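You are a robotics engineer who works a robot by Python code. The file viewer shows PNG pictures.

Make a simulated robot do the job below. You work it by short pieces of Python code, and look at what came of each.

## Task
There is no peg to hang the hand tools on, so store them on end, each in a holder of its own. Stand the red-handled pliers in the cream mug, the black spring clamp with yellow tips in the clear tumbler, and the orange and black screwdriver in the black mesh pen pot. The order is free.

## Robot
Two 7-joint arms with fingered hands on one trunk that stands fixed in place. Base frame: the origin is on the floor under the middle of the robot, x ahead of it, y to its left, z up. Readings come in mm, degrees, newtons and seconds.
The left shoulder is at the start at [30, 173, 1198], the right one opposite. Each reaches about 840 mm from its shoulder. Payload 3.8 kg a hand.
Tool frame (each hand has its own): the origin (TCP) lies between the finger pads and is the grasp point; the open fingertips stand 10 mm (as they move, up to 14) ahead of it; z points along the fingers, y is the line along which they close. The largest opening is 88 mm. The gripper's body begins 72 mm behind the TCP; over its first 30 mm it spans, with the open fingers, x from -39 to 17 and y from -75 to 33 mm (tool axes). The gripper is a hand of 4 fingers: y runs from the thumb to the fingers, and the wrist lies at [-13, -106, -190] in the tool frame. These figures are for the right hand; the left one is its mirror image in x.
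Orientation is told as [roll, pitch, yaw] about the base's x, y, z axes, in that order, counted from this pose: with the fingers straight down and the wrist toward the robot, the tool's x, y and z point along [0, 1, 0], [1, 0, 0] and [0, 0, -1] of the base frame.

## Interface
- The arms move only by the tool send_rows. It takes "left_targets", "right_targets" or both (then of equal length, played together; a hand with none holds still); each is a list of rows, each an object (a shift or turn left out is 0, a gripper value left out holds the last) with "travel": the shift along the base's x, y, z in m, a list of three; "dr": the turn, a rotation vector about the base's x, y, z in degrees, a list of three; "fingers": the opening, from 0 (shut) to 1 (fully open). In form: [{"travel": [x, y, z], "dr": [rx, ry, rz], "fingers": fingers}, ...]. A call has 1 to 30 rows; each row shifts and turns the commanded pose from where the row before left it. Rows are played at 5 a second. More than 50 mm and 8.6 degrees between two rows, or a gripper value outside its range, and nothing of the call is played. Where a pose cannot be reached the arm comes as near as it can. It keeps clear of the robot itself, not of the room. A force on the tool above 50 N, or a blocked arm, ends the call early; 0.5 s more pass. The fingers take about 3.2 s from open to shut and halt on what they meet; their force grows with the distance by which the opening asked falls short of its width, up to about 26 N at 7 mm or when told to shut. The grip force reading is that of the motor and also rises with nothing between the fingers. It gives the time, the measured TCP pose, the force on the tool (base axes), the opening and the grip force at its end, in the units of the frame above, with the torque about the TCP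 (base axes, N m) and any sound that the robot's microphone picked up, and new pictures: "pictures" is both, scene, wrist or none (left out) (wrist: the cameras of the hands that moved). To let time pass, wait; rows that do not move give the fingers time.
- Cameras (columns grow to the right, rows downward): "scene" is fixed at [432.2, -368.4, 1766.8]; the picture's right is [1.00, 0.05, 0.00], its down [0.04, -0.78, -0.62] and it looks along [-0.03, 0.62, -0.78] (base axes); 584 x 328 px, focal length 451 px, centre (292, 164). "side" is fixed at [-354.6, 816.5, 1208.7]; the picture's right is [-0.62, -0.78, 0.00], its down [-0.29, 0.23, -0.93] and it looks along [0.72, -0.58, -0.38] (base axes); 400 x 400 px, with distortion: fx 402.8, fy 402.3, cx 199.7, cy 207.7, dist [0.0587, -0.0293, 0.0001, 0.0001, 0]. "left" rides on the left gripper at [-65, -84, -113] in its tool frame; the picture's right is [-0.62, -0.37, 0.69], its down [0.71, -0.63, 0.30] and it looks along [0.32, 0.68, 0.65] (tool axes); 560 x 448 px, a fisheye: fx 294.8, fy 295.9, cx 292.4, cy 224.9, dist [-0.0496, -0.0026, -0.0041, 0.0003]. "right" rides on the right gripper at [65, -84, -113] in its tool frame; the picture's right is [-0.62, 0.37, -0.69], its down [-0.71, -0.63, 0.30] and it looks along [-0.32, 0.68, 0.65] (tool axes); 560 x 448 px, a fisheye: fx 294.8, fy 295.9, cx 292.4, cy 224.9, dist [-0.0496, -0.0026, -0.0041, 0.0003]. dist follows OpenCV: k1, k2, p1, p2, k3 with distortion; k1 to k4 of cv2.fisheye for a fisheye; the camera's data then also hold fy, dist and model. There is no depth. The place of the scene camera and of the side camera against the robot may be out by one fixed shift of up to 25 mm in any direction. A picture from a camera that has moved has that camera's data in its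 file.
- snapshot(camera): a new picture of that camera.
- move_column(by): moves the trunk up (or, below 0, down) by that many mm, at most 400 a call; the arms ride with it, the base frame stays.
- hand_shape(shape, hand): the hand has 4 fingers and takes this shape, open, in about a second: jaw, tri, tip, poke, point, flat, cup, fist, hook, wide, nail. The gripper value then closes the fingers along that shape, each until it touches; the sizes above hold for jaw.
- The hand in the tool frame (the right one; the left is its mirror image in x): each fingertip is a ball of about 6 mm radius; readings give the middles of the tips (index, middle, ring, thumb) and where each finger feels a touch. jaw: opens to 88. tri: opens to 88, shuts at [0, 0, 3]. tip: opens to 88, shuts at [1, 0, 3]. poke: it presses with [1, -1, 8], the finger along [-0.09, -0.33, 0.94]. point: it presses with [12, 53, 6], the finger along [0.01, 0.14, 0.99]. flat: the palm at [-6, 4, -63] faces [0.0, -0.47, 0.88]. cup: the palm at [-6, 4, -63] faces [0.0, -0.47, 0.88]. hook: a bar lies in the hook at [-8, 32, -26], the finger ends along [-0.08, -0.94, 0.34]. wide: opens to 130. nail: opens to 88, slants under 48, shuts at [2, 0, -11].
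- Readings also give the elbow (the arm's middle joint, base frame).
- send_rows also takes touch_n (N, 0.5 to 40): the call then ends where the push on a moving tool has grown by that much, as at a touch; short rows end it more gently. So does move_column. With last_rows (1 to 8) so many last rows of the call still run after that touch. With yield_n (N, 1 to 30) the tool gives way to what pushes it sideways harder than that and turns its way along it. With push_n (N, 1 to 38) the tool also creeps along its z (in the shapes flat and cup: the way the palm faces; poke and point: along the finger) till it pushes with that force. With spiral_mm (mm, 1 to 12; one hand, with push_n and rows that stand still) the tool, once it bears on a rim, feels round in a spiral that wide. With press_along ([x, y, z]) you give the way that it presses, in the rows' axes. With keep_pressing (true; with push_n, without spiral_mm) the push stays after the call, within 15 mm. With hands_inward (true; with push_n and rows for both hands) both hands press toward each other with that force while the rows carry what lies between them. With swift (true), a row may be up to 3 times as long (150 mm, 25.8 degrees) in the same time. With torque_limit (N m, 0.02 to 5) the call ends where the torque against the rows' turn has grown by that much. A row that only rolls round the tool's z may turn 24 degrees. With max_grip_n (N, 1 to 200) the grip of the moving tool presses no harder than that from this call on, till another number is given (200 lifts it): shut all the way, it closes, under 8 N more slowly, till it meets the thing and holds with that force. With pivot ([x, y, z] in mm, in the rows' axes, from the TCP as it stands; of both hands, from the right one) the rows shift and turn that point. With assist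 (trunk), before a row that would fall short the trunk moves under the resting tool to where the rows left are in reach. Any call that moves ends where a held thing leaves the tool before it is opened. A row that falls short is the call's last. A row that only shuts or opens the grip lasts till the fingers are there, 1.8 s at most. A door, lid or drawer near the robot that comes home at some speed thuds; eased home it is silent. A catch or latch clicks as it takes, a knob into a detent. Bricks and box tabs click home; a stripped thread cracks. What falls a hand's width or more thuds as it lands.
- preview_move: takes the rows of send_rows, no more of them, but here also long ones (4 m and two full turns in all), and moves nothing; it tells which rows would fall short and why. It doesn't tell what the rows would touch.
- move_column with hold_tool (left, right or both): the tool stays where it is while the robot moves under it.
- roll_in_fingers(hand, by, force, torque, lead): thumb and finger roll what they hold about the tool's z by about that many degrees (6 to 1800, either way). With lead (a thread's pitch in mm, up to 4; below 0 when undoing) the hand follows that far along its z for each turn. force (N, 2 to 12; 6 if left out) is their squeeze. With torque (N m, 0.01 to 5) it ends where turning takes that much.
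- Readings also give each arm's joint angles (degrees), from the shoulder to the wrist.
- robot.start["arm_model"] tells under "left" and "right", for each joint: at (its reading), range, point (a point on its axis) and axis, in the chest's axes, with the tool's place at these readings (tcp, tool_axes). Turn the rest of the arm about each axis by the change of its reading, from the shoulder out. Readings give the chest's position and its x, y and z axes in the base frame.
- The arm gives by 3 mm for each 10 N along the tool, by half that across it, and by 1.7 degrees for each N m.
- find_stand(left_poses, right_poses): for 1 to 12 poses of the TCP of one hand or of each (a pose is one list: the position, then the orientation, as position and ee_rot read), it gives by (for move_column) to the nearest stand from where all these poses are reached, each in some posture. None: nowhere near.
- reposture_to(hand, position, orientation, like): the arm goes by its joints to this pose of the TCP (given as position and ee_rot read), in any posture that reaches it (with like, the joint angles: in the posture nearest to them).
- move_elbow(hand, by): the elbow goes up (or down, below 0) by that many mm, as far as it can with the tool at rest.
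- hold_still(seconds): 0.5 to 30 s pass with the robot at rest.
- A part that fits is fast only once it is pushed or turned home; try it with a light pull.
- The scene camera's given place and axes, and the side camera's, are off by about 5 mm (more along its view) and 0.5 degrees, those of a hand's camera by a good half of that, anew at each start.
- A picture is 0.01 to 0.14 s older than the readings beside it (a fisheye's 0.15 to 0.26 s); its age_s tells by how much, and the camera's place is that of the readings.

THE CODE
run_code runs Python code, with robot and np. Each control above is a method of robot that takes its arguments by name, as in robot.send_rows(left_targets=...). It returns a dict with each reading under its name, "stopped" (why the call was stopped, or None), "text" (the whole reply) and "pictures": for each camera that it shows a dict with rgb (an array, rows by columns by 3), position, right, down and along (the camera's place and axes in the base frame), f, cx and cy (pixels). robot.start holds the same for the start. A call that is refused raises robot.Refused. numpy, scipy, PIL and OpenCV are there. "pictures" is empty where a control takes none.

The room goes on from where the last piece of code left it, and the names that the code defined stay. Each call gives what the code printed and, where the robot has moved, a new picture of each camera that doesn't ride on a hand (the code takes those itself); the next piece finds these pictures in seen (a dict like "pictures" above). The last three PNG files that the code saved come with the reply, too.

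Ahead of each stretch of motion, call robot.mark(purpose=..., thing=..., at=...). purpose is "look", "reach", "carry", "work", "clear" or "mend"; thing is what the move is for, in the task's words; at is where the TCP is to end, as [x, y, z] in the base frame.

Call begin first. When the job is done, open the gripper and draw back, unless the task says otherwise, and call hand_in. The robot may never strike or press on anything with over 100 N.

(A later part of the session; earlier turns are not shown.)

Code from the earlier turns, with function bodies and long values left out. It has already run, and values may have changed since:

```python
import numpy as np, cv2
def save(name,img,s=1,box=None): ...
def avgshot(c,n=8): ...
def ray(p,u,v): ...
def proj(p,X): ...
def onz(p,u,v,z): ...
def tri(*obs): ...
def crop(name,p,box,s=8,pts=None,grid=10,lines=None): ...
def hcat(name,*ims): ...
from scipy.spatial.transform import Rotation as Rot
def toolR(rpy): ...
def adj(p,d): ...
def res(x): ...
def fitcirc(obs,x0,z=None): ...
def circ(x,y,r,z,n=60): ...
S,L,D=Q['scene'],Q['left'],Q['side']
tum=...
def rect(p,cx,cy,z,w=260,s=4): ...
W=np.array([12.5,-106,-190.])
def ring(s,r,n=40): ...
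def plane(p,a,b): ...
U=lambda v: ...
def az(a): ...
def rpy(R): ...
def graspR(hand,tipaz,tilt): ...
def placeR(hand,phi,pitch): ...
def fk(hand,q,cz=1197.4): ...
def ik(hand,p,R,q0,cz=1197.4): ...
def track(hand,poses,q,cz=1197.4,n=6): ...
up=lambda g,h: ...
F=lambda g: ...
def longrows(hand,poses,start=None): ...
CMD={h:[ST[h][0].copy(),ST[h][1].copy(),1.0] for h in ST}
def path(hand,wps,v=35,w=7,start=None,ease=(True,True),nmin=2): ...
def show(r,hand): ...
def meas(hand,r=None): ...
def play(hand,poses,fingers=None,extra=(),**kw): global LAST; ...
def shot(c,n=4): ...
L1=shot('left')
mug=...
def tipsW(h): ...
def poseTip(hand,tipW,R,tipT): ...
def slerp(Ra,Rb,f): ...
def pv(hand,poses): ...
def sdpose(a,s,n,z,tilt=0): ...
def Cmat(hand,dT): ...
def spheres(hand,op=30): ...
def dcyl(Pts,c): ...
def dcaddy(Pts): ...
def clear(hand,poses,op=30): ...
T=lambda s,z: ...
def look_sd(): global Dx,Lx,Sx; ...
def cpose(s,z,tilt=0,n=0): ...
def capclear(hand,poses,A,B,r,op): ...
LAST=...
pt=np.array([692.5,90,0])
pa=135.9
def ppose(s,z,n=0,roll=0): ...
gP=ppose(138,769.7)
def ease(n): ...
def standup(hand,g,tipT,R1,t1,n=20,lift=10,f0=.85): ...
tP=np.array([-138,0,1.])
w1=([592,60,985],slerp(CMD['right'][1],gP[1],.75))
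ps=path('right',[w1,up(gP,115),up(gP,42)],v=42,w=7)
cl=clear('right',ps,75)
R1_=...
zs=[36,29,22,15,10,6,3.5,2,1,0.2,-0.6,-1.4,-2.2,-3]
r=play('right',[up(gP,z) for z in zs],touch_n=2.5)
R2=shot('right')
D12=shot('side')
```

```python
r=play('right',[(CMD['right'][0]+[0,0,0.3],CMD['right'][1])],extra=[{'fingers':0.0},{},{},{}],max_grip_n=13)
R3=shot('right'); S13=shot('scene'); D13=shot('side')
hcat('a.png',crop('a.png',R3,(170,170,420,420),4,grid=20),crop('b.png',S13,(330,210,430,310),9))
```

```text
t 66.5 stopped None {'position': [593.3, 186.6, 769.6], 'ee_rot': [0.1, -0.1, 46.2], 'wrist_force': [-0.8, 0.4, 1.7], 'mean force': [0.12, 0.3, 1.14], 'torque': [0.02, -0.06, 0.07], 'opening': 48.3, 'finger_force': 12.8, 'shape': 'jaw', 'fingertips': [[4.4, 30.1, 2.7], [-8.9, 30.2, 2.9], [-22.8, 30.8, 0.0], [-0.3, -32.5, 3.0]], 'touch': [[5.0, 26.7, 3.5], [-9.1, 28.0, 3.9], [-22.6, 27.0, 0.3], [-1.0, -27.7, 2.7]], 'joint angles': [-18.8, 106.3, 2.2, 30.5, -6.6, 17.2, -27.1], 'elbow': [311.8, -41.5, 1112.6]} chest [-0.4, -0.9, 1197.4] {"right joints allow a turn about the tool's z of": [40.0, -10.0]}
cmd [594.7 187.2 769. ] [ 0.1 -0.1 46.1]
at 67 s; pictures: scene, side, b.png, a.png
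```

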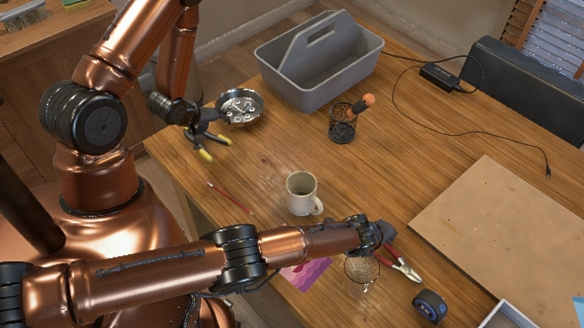

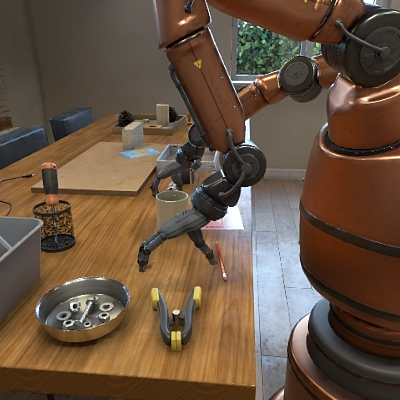

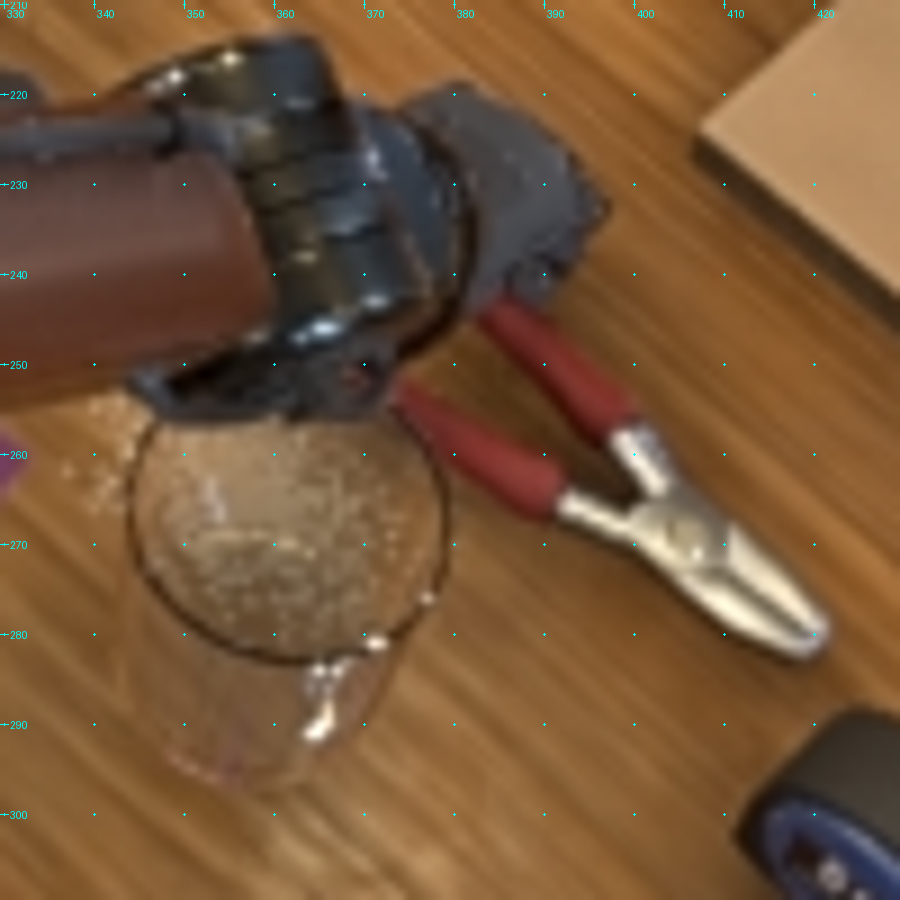

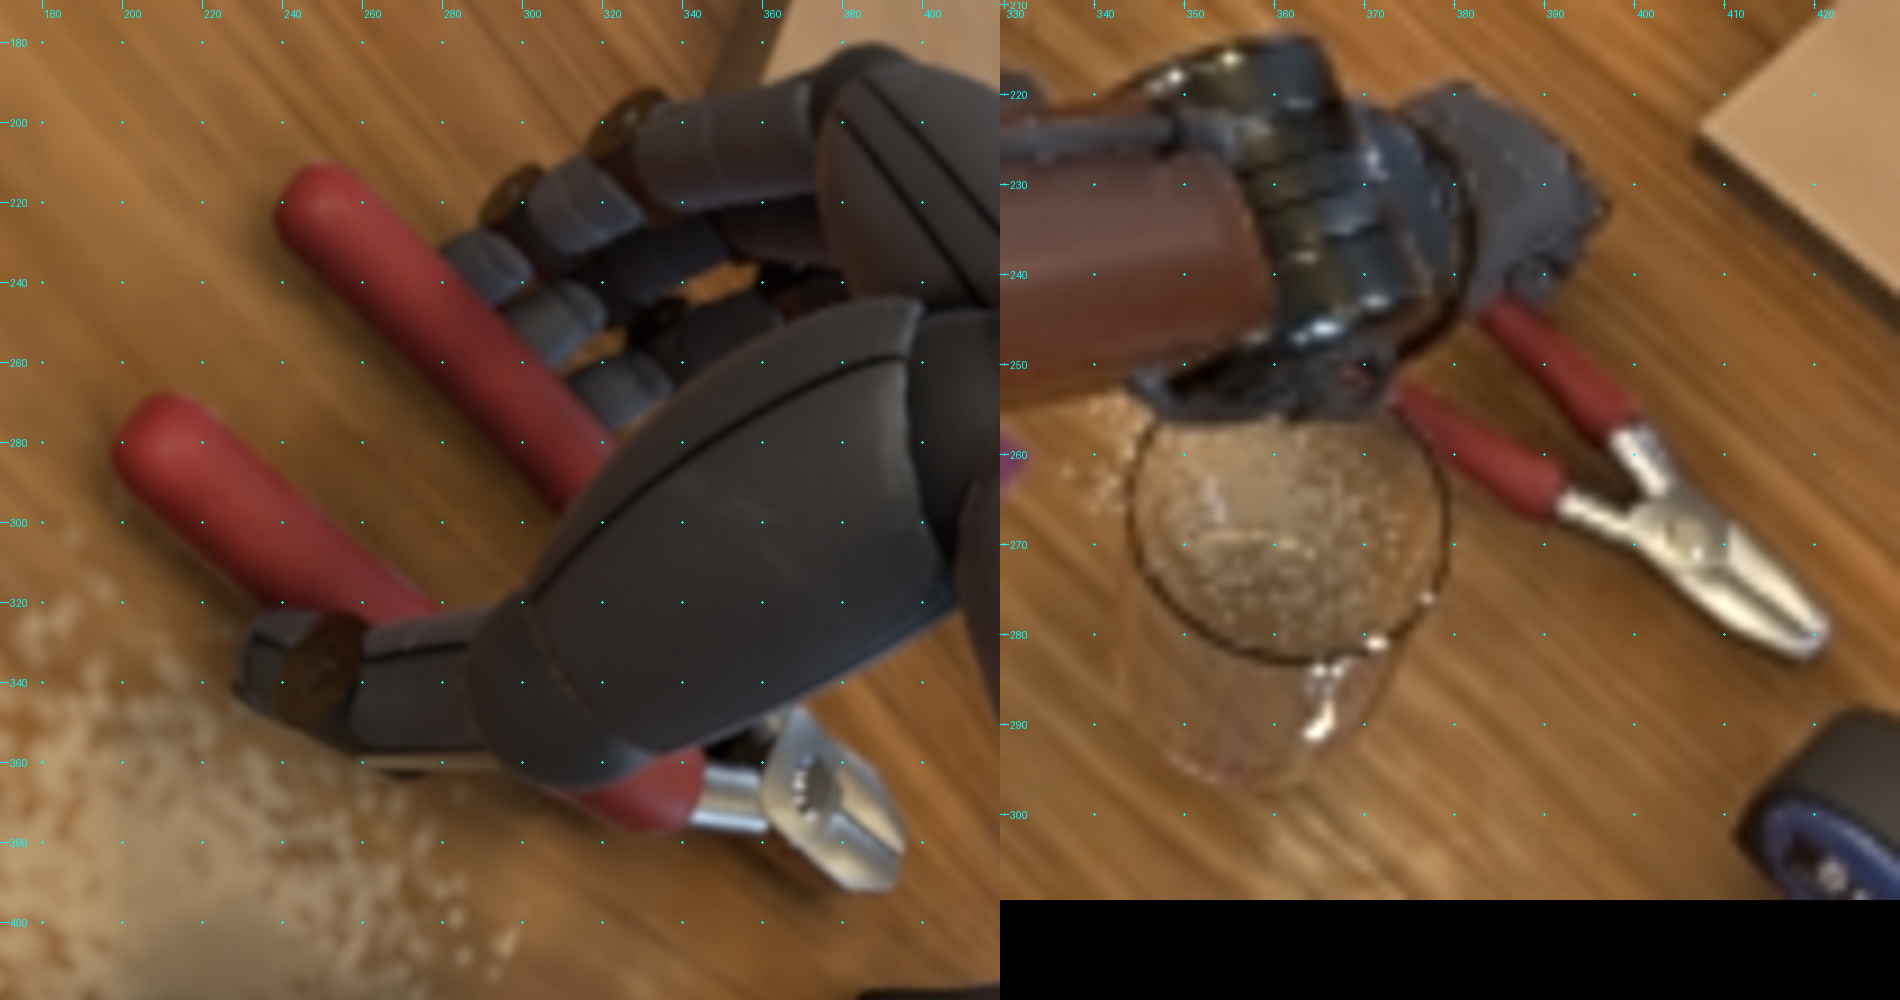

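```python
tE=np.array([-139,0.5,6.]); phP=72; RP1=placeR('right',phP,4)
g=tuple(CMD['right'][:2]); t0=g[0]+g[1]@tE; t1=np.array([612,168,0]); su=[]
for f in ease(21):
    tk=t0+(t1-t0)*f; tk[2]=np.interp(f,[0,.08,.6,.85,1],[t0[2],759.5,760.3,763,771])
    su.append(poseTip('right',tk,slerp(g[1],RP1,f),tE))
print([clear('right',[q],50)['tum'] for q in [g]+su]); print(clear('right',su,50))
r=pv('right',su)
if 'every row is in reach' in r['text']:
    robot.mark(purpose='carry',thing='red-handled pliers',at=[418,328,892])
    r=play('right',su[:4],extra=[{},{}])
    R4=shot('right'); S13=shot('scene'); D13=shot('side')
    hcat('a.png',crop('a.png',R4,(170,170,420,420),4,grid=20),crop('a.png',S13,(330,200,430,300),9))
```

```text
[11, 12, 14, 18, 22, 26, 30, 33, 35, 36, 38, 38, 38, 37, 36, 34, 31, 28, 27, 24, 23, 22]
{'pot': 282, 'mug': 92, 'tum': 12, 'bowl': 439, 'tape': 77, 'mugh': 64, 'caddy': 406, 'table': 0}
every row is in reach
right fingertips at the last pose, as now bent (base frame): [[640.0, 165.0, 915.0], [641.0, 163.0, 901.0], [640.0, 160.0, 888.0], [581.0, 183.0, 911.0]]
t 67.9 stopped None {'position': [594.8, 207.1, 797.2], 'ee_rot': [12.3, -6.6, 36.9], 'wrist_force': [-0.2, 0.2, -1.8], 'mean force': [0.19, 0.05, -1.35], 'torque': [0.03, 0.01, 0.02], 'opening': 49.1, 'finger_force': 12.5, 'shape': 'jaw', 'fingertips': [[4.4, 30.1, 2.7], [-8.9, 30.2, 2.9], [-22.8, 30.8, 0.0], [-0.5, -32.0, 3.4]], 'touch': [[5.3, 27.1, 2.2], [-7.8, 27.6, 2.9], [-22.4, 25.3, 1.9], [0.3, -27.5, 3.5]], 'joint angles': [-13.7, 101.7, 12.9, 40.0, -2.8, 8.5, -28.1], 'elbow': [329.9, -65.3, 1130.8]} chest [-0.2, -0.8, 1197.4] {"right joints allow a turn about the tool's z of": [50.0, -10.0]}
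cmd [597.  207.4 795.6] [12.7 -6.7 37.2]
at 68 s; pictures: scene, side, a.png
```

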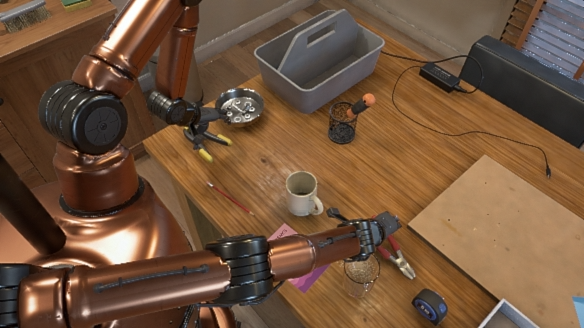

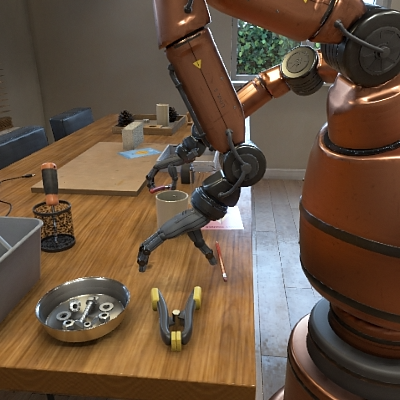

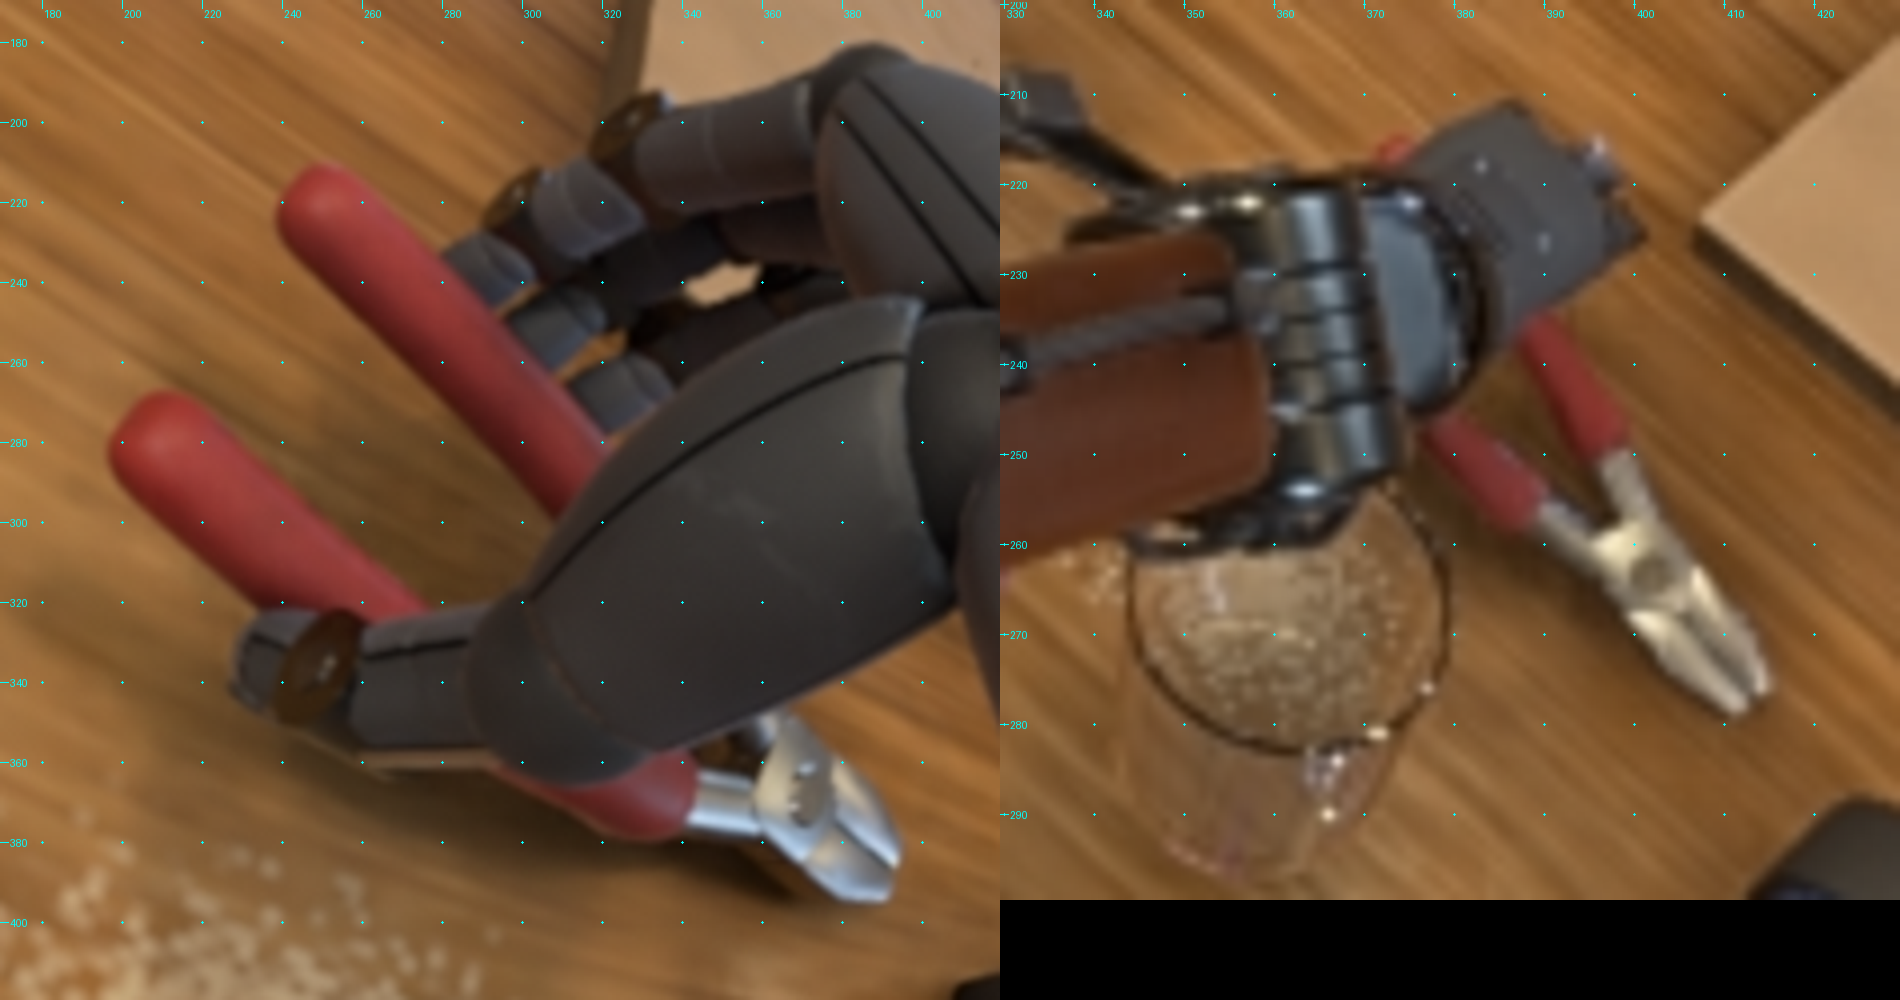

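```python
r=play('right',su[4:],extra=[{},{}])
R5=shot('right'); S14=shot('scene'); D14=shot('side')
hcat('a.png',crop('a.png',R5,(170,170,420,420),4,grid=20),crop('a.png',S14,(330,170,430,270),9))
crop('b.png',D14,(130,110,230,210),9)
```

```text
t 71.8 stopped None {'position': [610.8, 169.8, 912.2], 'ee_rot': [86.0, 0.3, -18.1], 'wrist_force': [-0.4, -0.2, -1.9], 'mean force': [0.04, -0.33, -2.03], 'torque': [0.0, 0.0, -0.01], 'opening': 48.2, 'finger_force': 12.8, 'shape': 'jaw', 'fingertips': [[4.4, 30.1, 2.7], [-8.9, 30.2, 2.9], [-23.6, 29.4, 0.5], [-1.2, -33.4, 2.2]], 'touch': [[5.8, 26.2, 1.8], [-9.0, 27.0, 2.4], [-22.9, 26.4, 0.4], [-0.1, -28.9, 3.4]], 'joint angles': [27.9, 118.1, 63.2, 71.6, -53.5, -28.3, 22.2], 'elbow': [290.8, -215.3, 1009.7]} chest [-0.1, -0.9, 1197.2] {"right joints allow a turn about the tool's z of": [60.0, -50.0]}
cmd [612.7 171.7 910.1] [ 86.   0. -18.]
at 72 s; pictures: scene, side, a.png, b.png
```

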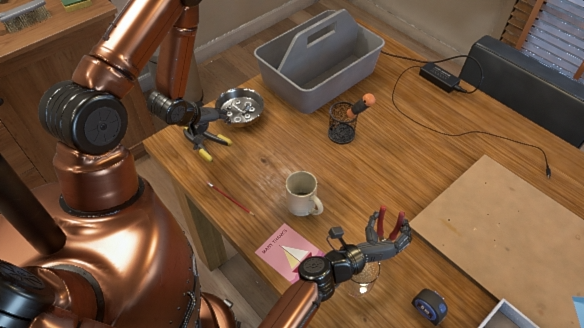

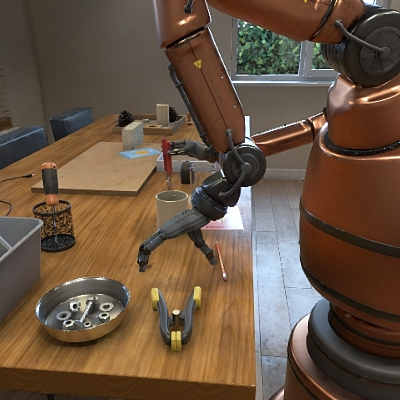

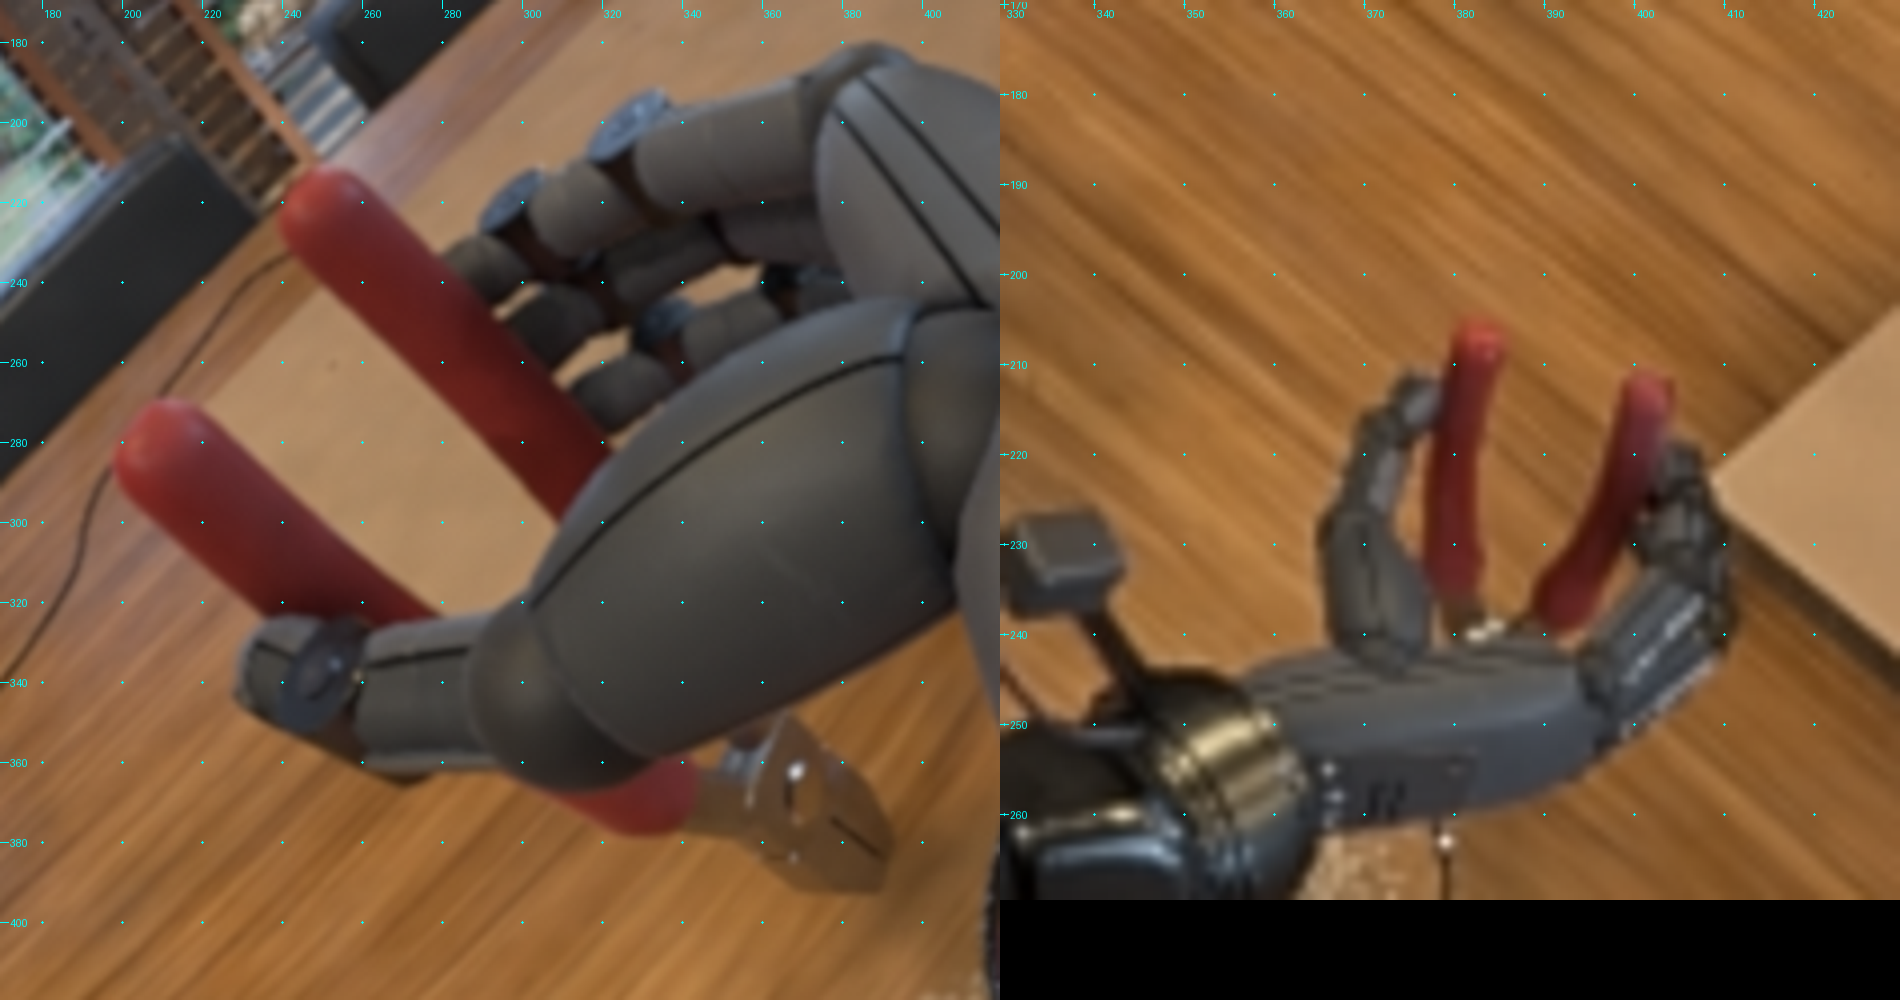

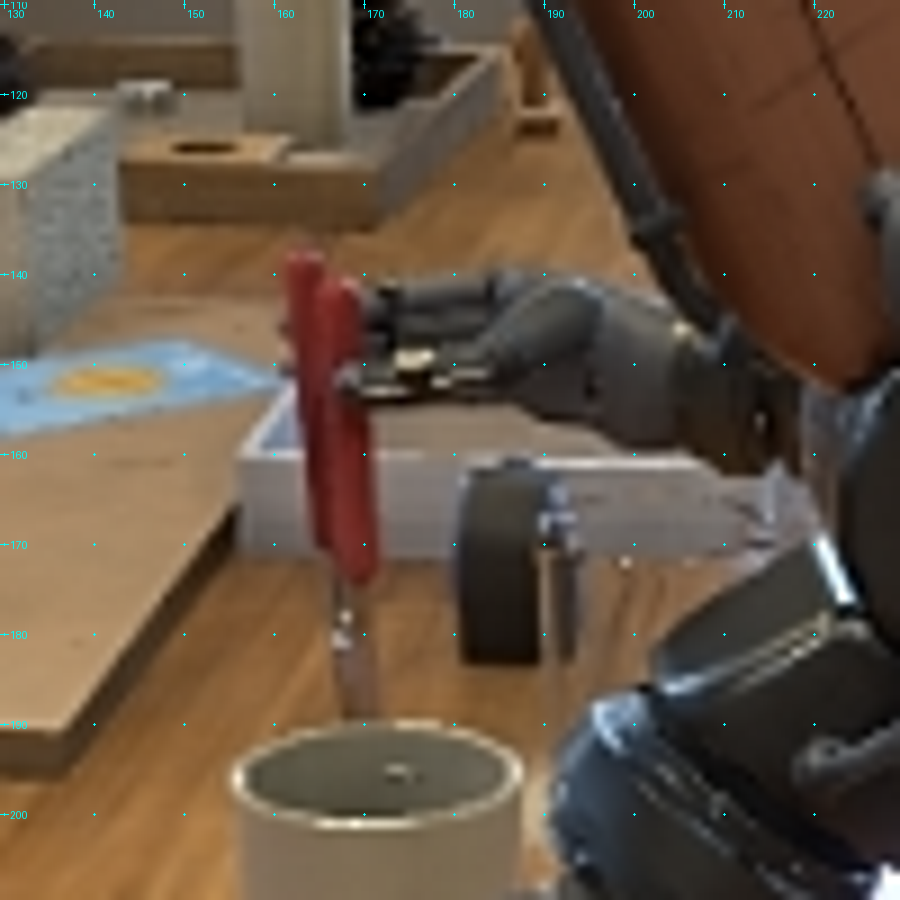

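```python
def ontool(p,u,v,x):
    o,d=ray(p,u,v); t,R=p['tcp']; o=R.T@(o-t); d=R.T@d; return o+d*(x-o[0])/d[0]
print(ontool(R3,394,386.5,-139),ontool(R5,390.5,388,-139.5))
p,R=meas('right')
eA=tri((R5,212,283),(S14,382.7,208),(D14,167.3,142)); eB=tri((R5,250,222),(S14,401.3,214),(D14,163.3,139)); print(eA,eB,R.T@(eA[0]-p),R.T@(eB[0]-p))
tP=np.array([-139.5,-0.5,3.5]); CP=np.eye(3)
M=lambda s,z:np.r_[mug[:2],z]+az(phP)*s
RPl=lambda l:placeR('right',phP,l)@CP.T
wps=[poseTip('right',[580,190,835],RPl(3),tP),poseTip('right',[480,255,886],RPl(3),tP),poseTip('right',M(0,876),RPl(3),tP),poseTip('right',M(-1,820),RPl(5),tP),poseTip('right',M(-2,778),RPl(11),tP)]
ps=path('right',wps,v=21,w=4); finP=poseTip('right',M(-2,765),RPl(16),tP)
d=[float(dcyl((q+Rq@tP)[None],mug).round()[0]) for q,Rq in ps]; print(len(ps),d,[ (q+Rq@tP).round().tolist() for q,Rq in ps[8:]])
cl=clear('right',ps,50); print(cl,clear('right',[finP],70)); r=pv('right',ps+[finP])
```

```text
[-139.           -1.87339039   -3.21674177] [-139.5          -2.43127758   -1.36126237]
(array([588.6, 181.1, 937.6]), [1.0, 0.6, 1.4]) (array([627.4, 168.5, 938.3]), [0.7, 1.4, 1.0]) [ 25.47735614 -24.744749     2.07164693] [26.39414316 16.04556002  2.08547604]
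21 [198.0, 193.0, 183.0, 171.0, 156.0, 140.0, 122.0, 104.0, 87.0, 70.0, 53.0, 37.0, 29.0, 27.0, 22.0, 2.0, -19.0, -39.0, -38.0, -38.0, -38.0] [[515.0, 233.0, 879.0], [498.0, 244.0, 884.0], [480.0, 255.0, 886.0], [462.0, 265.0, 885.0], [444.0, 275.0, 884.0], [426.0, 285.0, 882.0], [409.0, 296.0, 877.0], [409.0, 297.0, 857.0], [408.0, 296.0, 836.0], [408.0, 296.0, 816.0], [408.0, 295.0, 796.0], [408.0, 295.0, 784.0], [408.0, 295.0, 778.0]]
{'pot': 210, 'mug': 27, 'tum': 28, 'bowl': 281, 'tape': 83, 'mugh': 40, 'caddy': 260, 'table': 97} {'pot': 195, 'mug': 16, 'tum': 164, 'bowl': 261, 'tape': 307, 'mugh': 31, 'caddy': 245, 'table': 109}
every row is in reach
right fingertips at the last pose, as now bent (base frame): [[447.0, 322.0, 905.0], [447.0, 318.0, 891.0], [444.0, 312.0, 879.0], [387.0, 339.0, 900.0]]
at 72 s; pictures: scene, side
```

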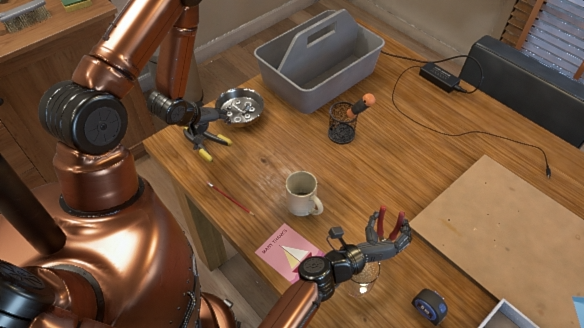

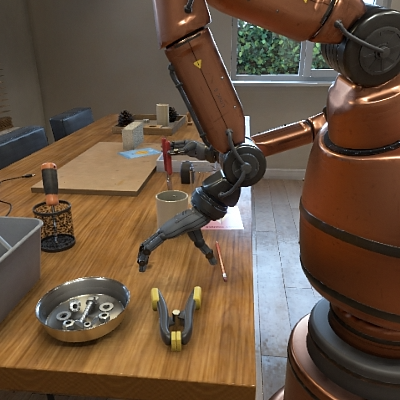

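```python
tP=np.array([-139.5,-2.8,2.0])
wps=[poseTip('right',[580,190,835],RPl(3),tP),poseTip('right',[480,255,886],RPl(3),tP),poseTip('right',M(0,876),RPl(3),tP),poseTip('right',M(-1,820),RPl(5),tP),poseTip('right',M(-2,778),RPl(11),tP)]
ps=path('right',wps,v=21,w=4); finP=poseTip('right',M(-2,765),RPl(16),tP)
robot.mark(purpose='carry',thing='red-handled pliers',at=list(map(float,finP[0].round())))
r=play('right',ps,extra=[{},{}])
def look_p():
    global Rx,Dx,Sx
    Rx=shot('right'); Dx=shot('side'); Sx=shot('scene')
    p,R=meas('right'); ln=[np.linspace(p+R@tP,p+R@(tP+[172,0,0]),10),circ(*mug)]
    print('tip',(p+R@tP).round(1),'lean',np.degrees(np.arccos(R[2,0])))
    crop('a.png',Rx,(170,180,450,448),5,grid=20,lines=ln)
    hcat('b.png',crop('b.png',Dx,(125,130,225,240),8,lines=ln),crop('b.png',Sx,(265,135,345,225),10,lines=ln))
look_p()
```

```text
t 76.5 stopped None {'position': [417.2, 315.4, 914.2], 'ee_rot': [78.9, 0.2, -18.1], 'wrist_force': [0.0, -0.2, -2.9], 'mean force': [0.23, 0.61, -1.53], 'torque': [0.02, 0.04, 0.01], 'opening': 48.8, 'finger_force': 13.1, 'shape': 'jaw', 'fingertips': [[4.4, 30.1, 2.7], [-8.9, 30.2, 2.9], [-24.5, 29.4, 1.7], [0.2, -32.9, 2.1]], 'touch': [[4.5, 25.9, 2.3], [-9.0, 26.8, 3.3], [-23.3, 26.1, 2.4], [0.0, -28.8, 3.8]], 'joint angles': [-6.7, 108.3, 37.9, 90.9, -15.8, -75.2, 22.3], 'elbow': [321.8, -77.0, 1098.0]} chest [-0.2, -0.8, 1197.4] {"right joints allow a turn about the tool's z of": [190.0, -260.0]}
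cmd [418.3 317.4 915.3] [ 79.   0. -18.]
tip [406.3 292.8 776.9] lean 11.101779060919847
at 77 s; pictures: scene, side, a.png, b.png
```

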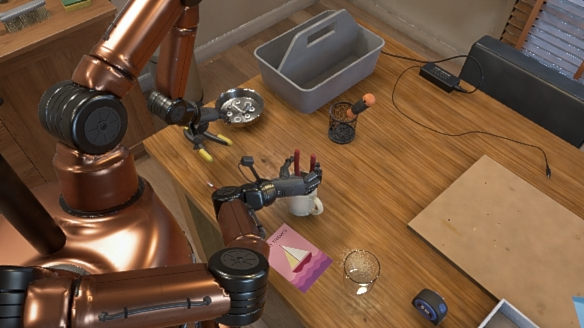

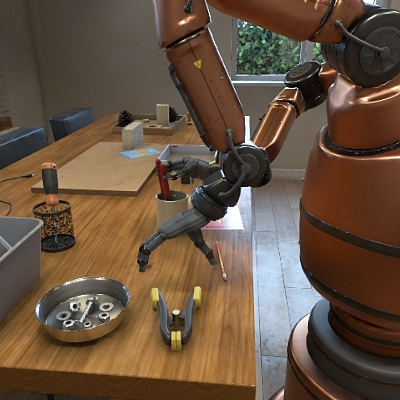

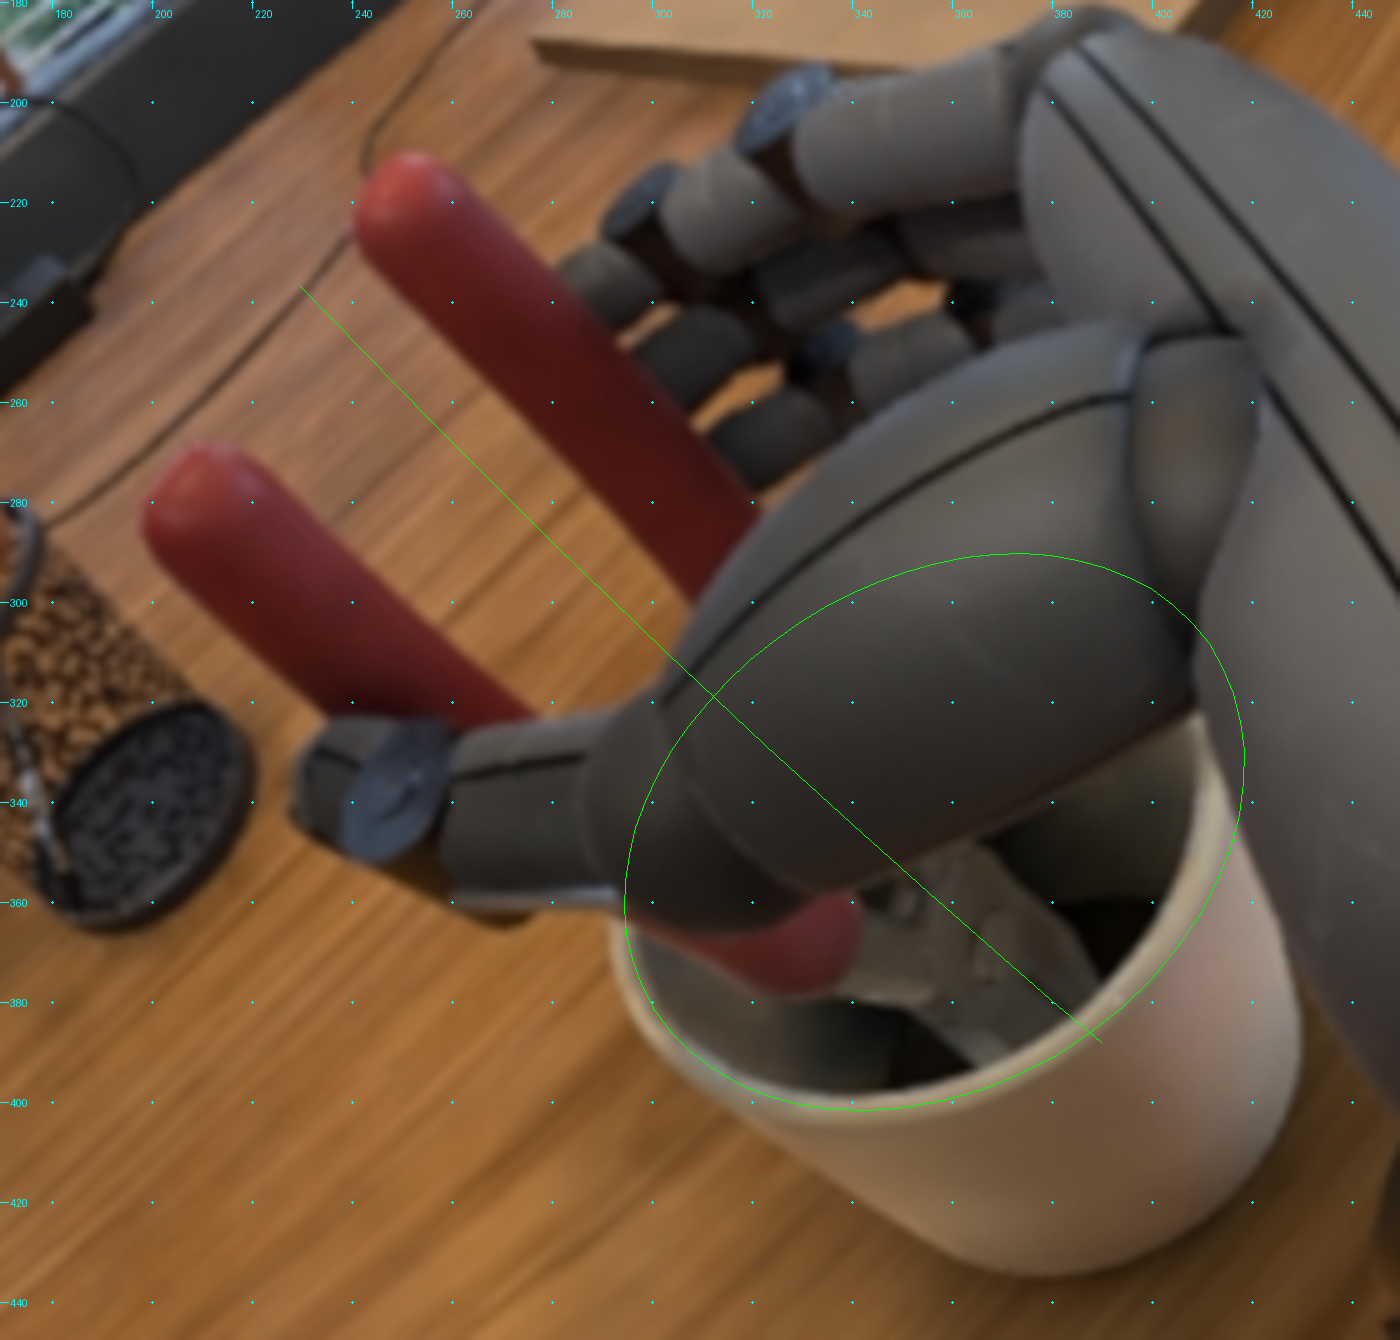

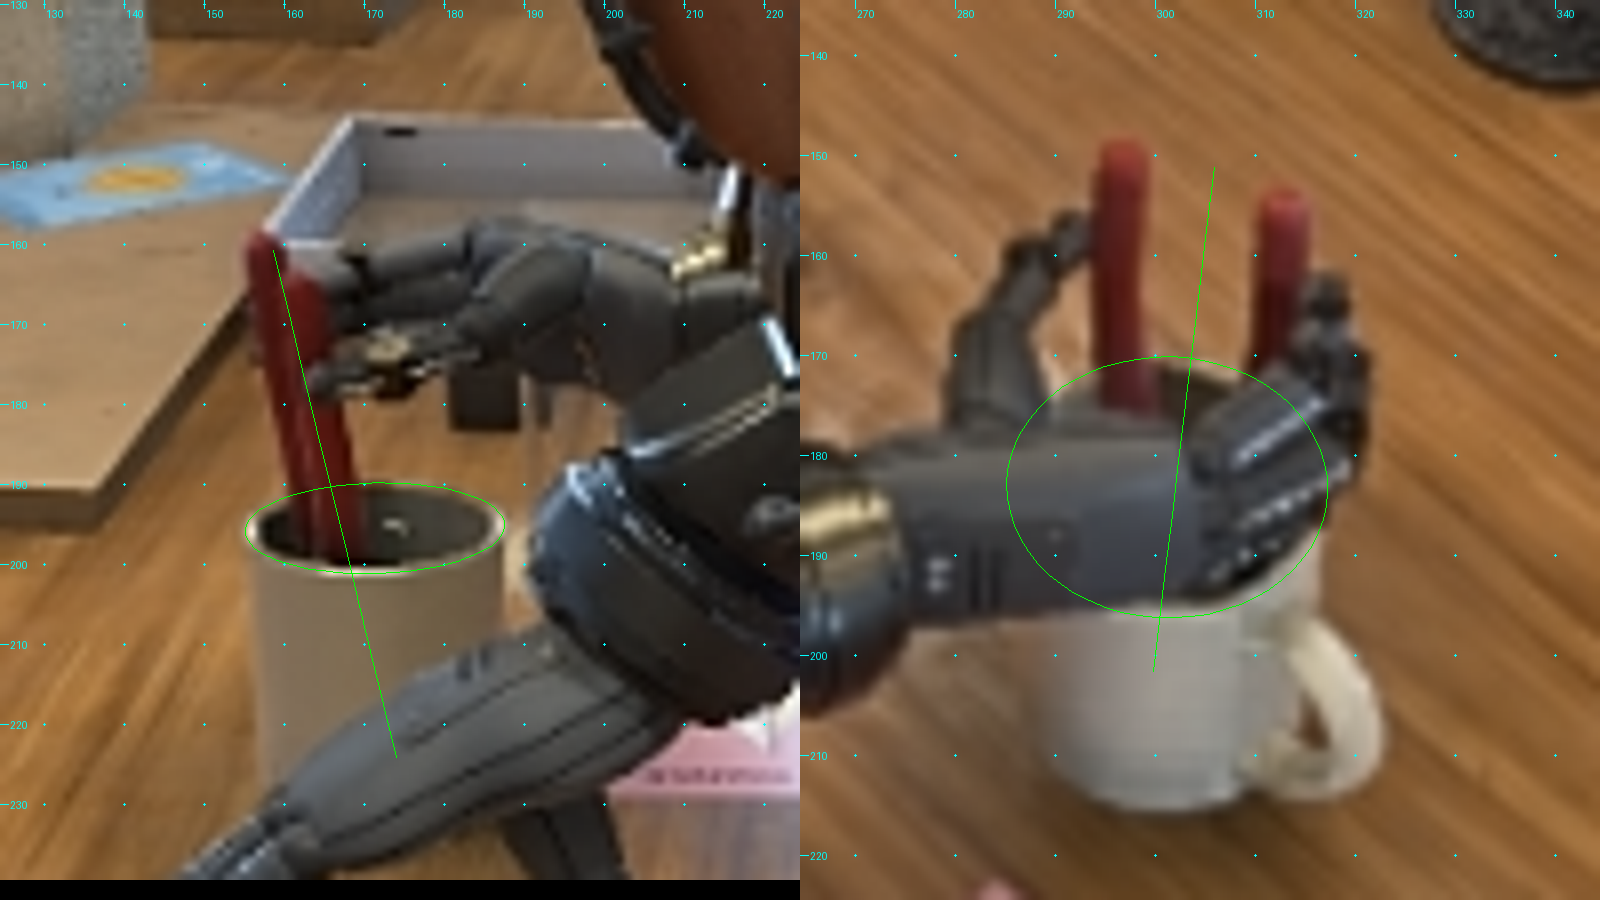

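```python
ps=[poseTip('right',M(-2,z),RPl(l),tP) for z,l in [(776,11.7),(773.5,12.6),(771,13.5),(769,14),(767.5,14.3),(766.3,14.5),(765.2,14.5),(764.2,14.5),(763.2,14.5),(762.2,14.5),(761.2,14.5),(760.2,14.5)]]
r=play('right',ps,touch_n=2.5)
r=robot.hold_still(seconds=0.6); LAST={**LAST,**r}; show(r,'right')
look_p()
```

```text
t 78.3 stopped stopped in row 7 (right hand): the force on the tool changed by as much as was asked; the commanded pose now lies on the row's line, as far along as the tool got {'position': [420.9, 325.5, 905.3], 'ee_rot': [75.5, 0.2, -17.9], 'wrist_force': [0.3, -0.4, -0.6], 'torque': [-0.04, -0.02, 0.05], 'opening': 48.8, 'finger_force': 12.9, 'shape': 'jaw', 'fingertips': [[4.4, 30.1, 2.7], [-8.9, 30.2, 2.9], [-24.5, 29.4, 1.7], [0.2, -32.9, 2.1]], 'touch': [[4.6, 26.3, 2.0], [-9.7, 27.1, 2.9], [-24.1, 26.5, 1.8], [0.1, -29.6, 2.8]], 'joint angles': [-10.9, 106.6, 36.1, 88.6, -10.0, -73.7, 22.9], 'elbow': [320.6, -59.2, 1115.2]} chest [-0.4, -0.9, 1197.5] {"right joints allow a turn about the tool's z of": [190.0, -260.0], 'stopped in row 7 (right hand)': "the force on the tool changed by as much as was asked; the commanded pose now lies on the row's line, as far along as the tool got"}
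cmd [420.9 325.5 905.3] [ 75.5   0.2 -17.9]
t 78.9 stopped None {'position': [419.7, 326.0, 906.4], 'ee_rot': [75.5, 0.2, -17.9], 'wrist_force': [0.1, 0.3, -1.7], 'mean force': [0.4, 0.05, -0.88], 'torque': [0.0, 0.0, 0.0], 'opening': 49.2, 'finger_force': 12.8, 'shape': 'jaw', 'fingertips': [[4.4, 30.1, 2.7], [-8.9, 30.2, 2.9], [-23.2, 30.5, -0.6], [0.4, -33.3, 3.3]], 'touch': [[5.2, 26.4, 1.7], [-9.4, 26.1, 3.3], [-22.9, 26.4, 1.0], [0.5, -29.2, 3.4]], 'joint angles': [-10.9, 106.6, 36.1, 88.7, -10.0, -73.8, 22.9], 'elbow': [320.6, -59.2, 1115.2]} chest [-0.2, -0.8, 1197.5] {}
tip [406.4 295.6 770.9] lean 14.501349674656531
at 79 s; pictures: scene, side, a.png, b.png
```

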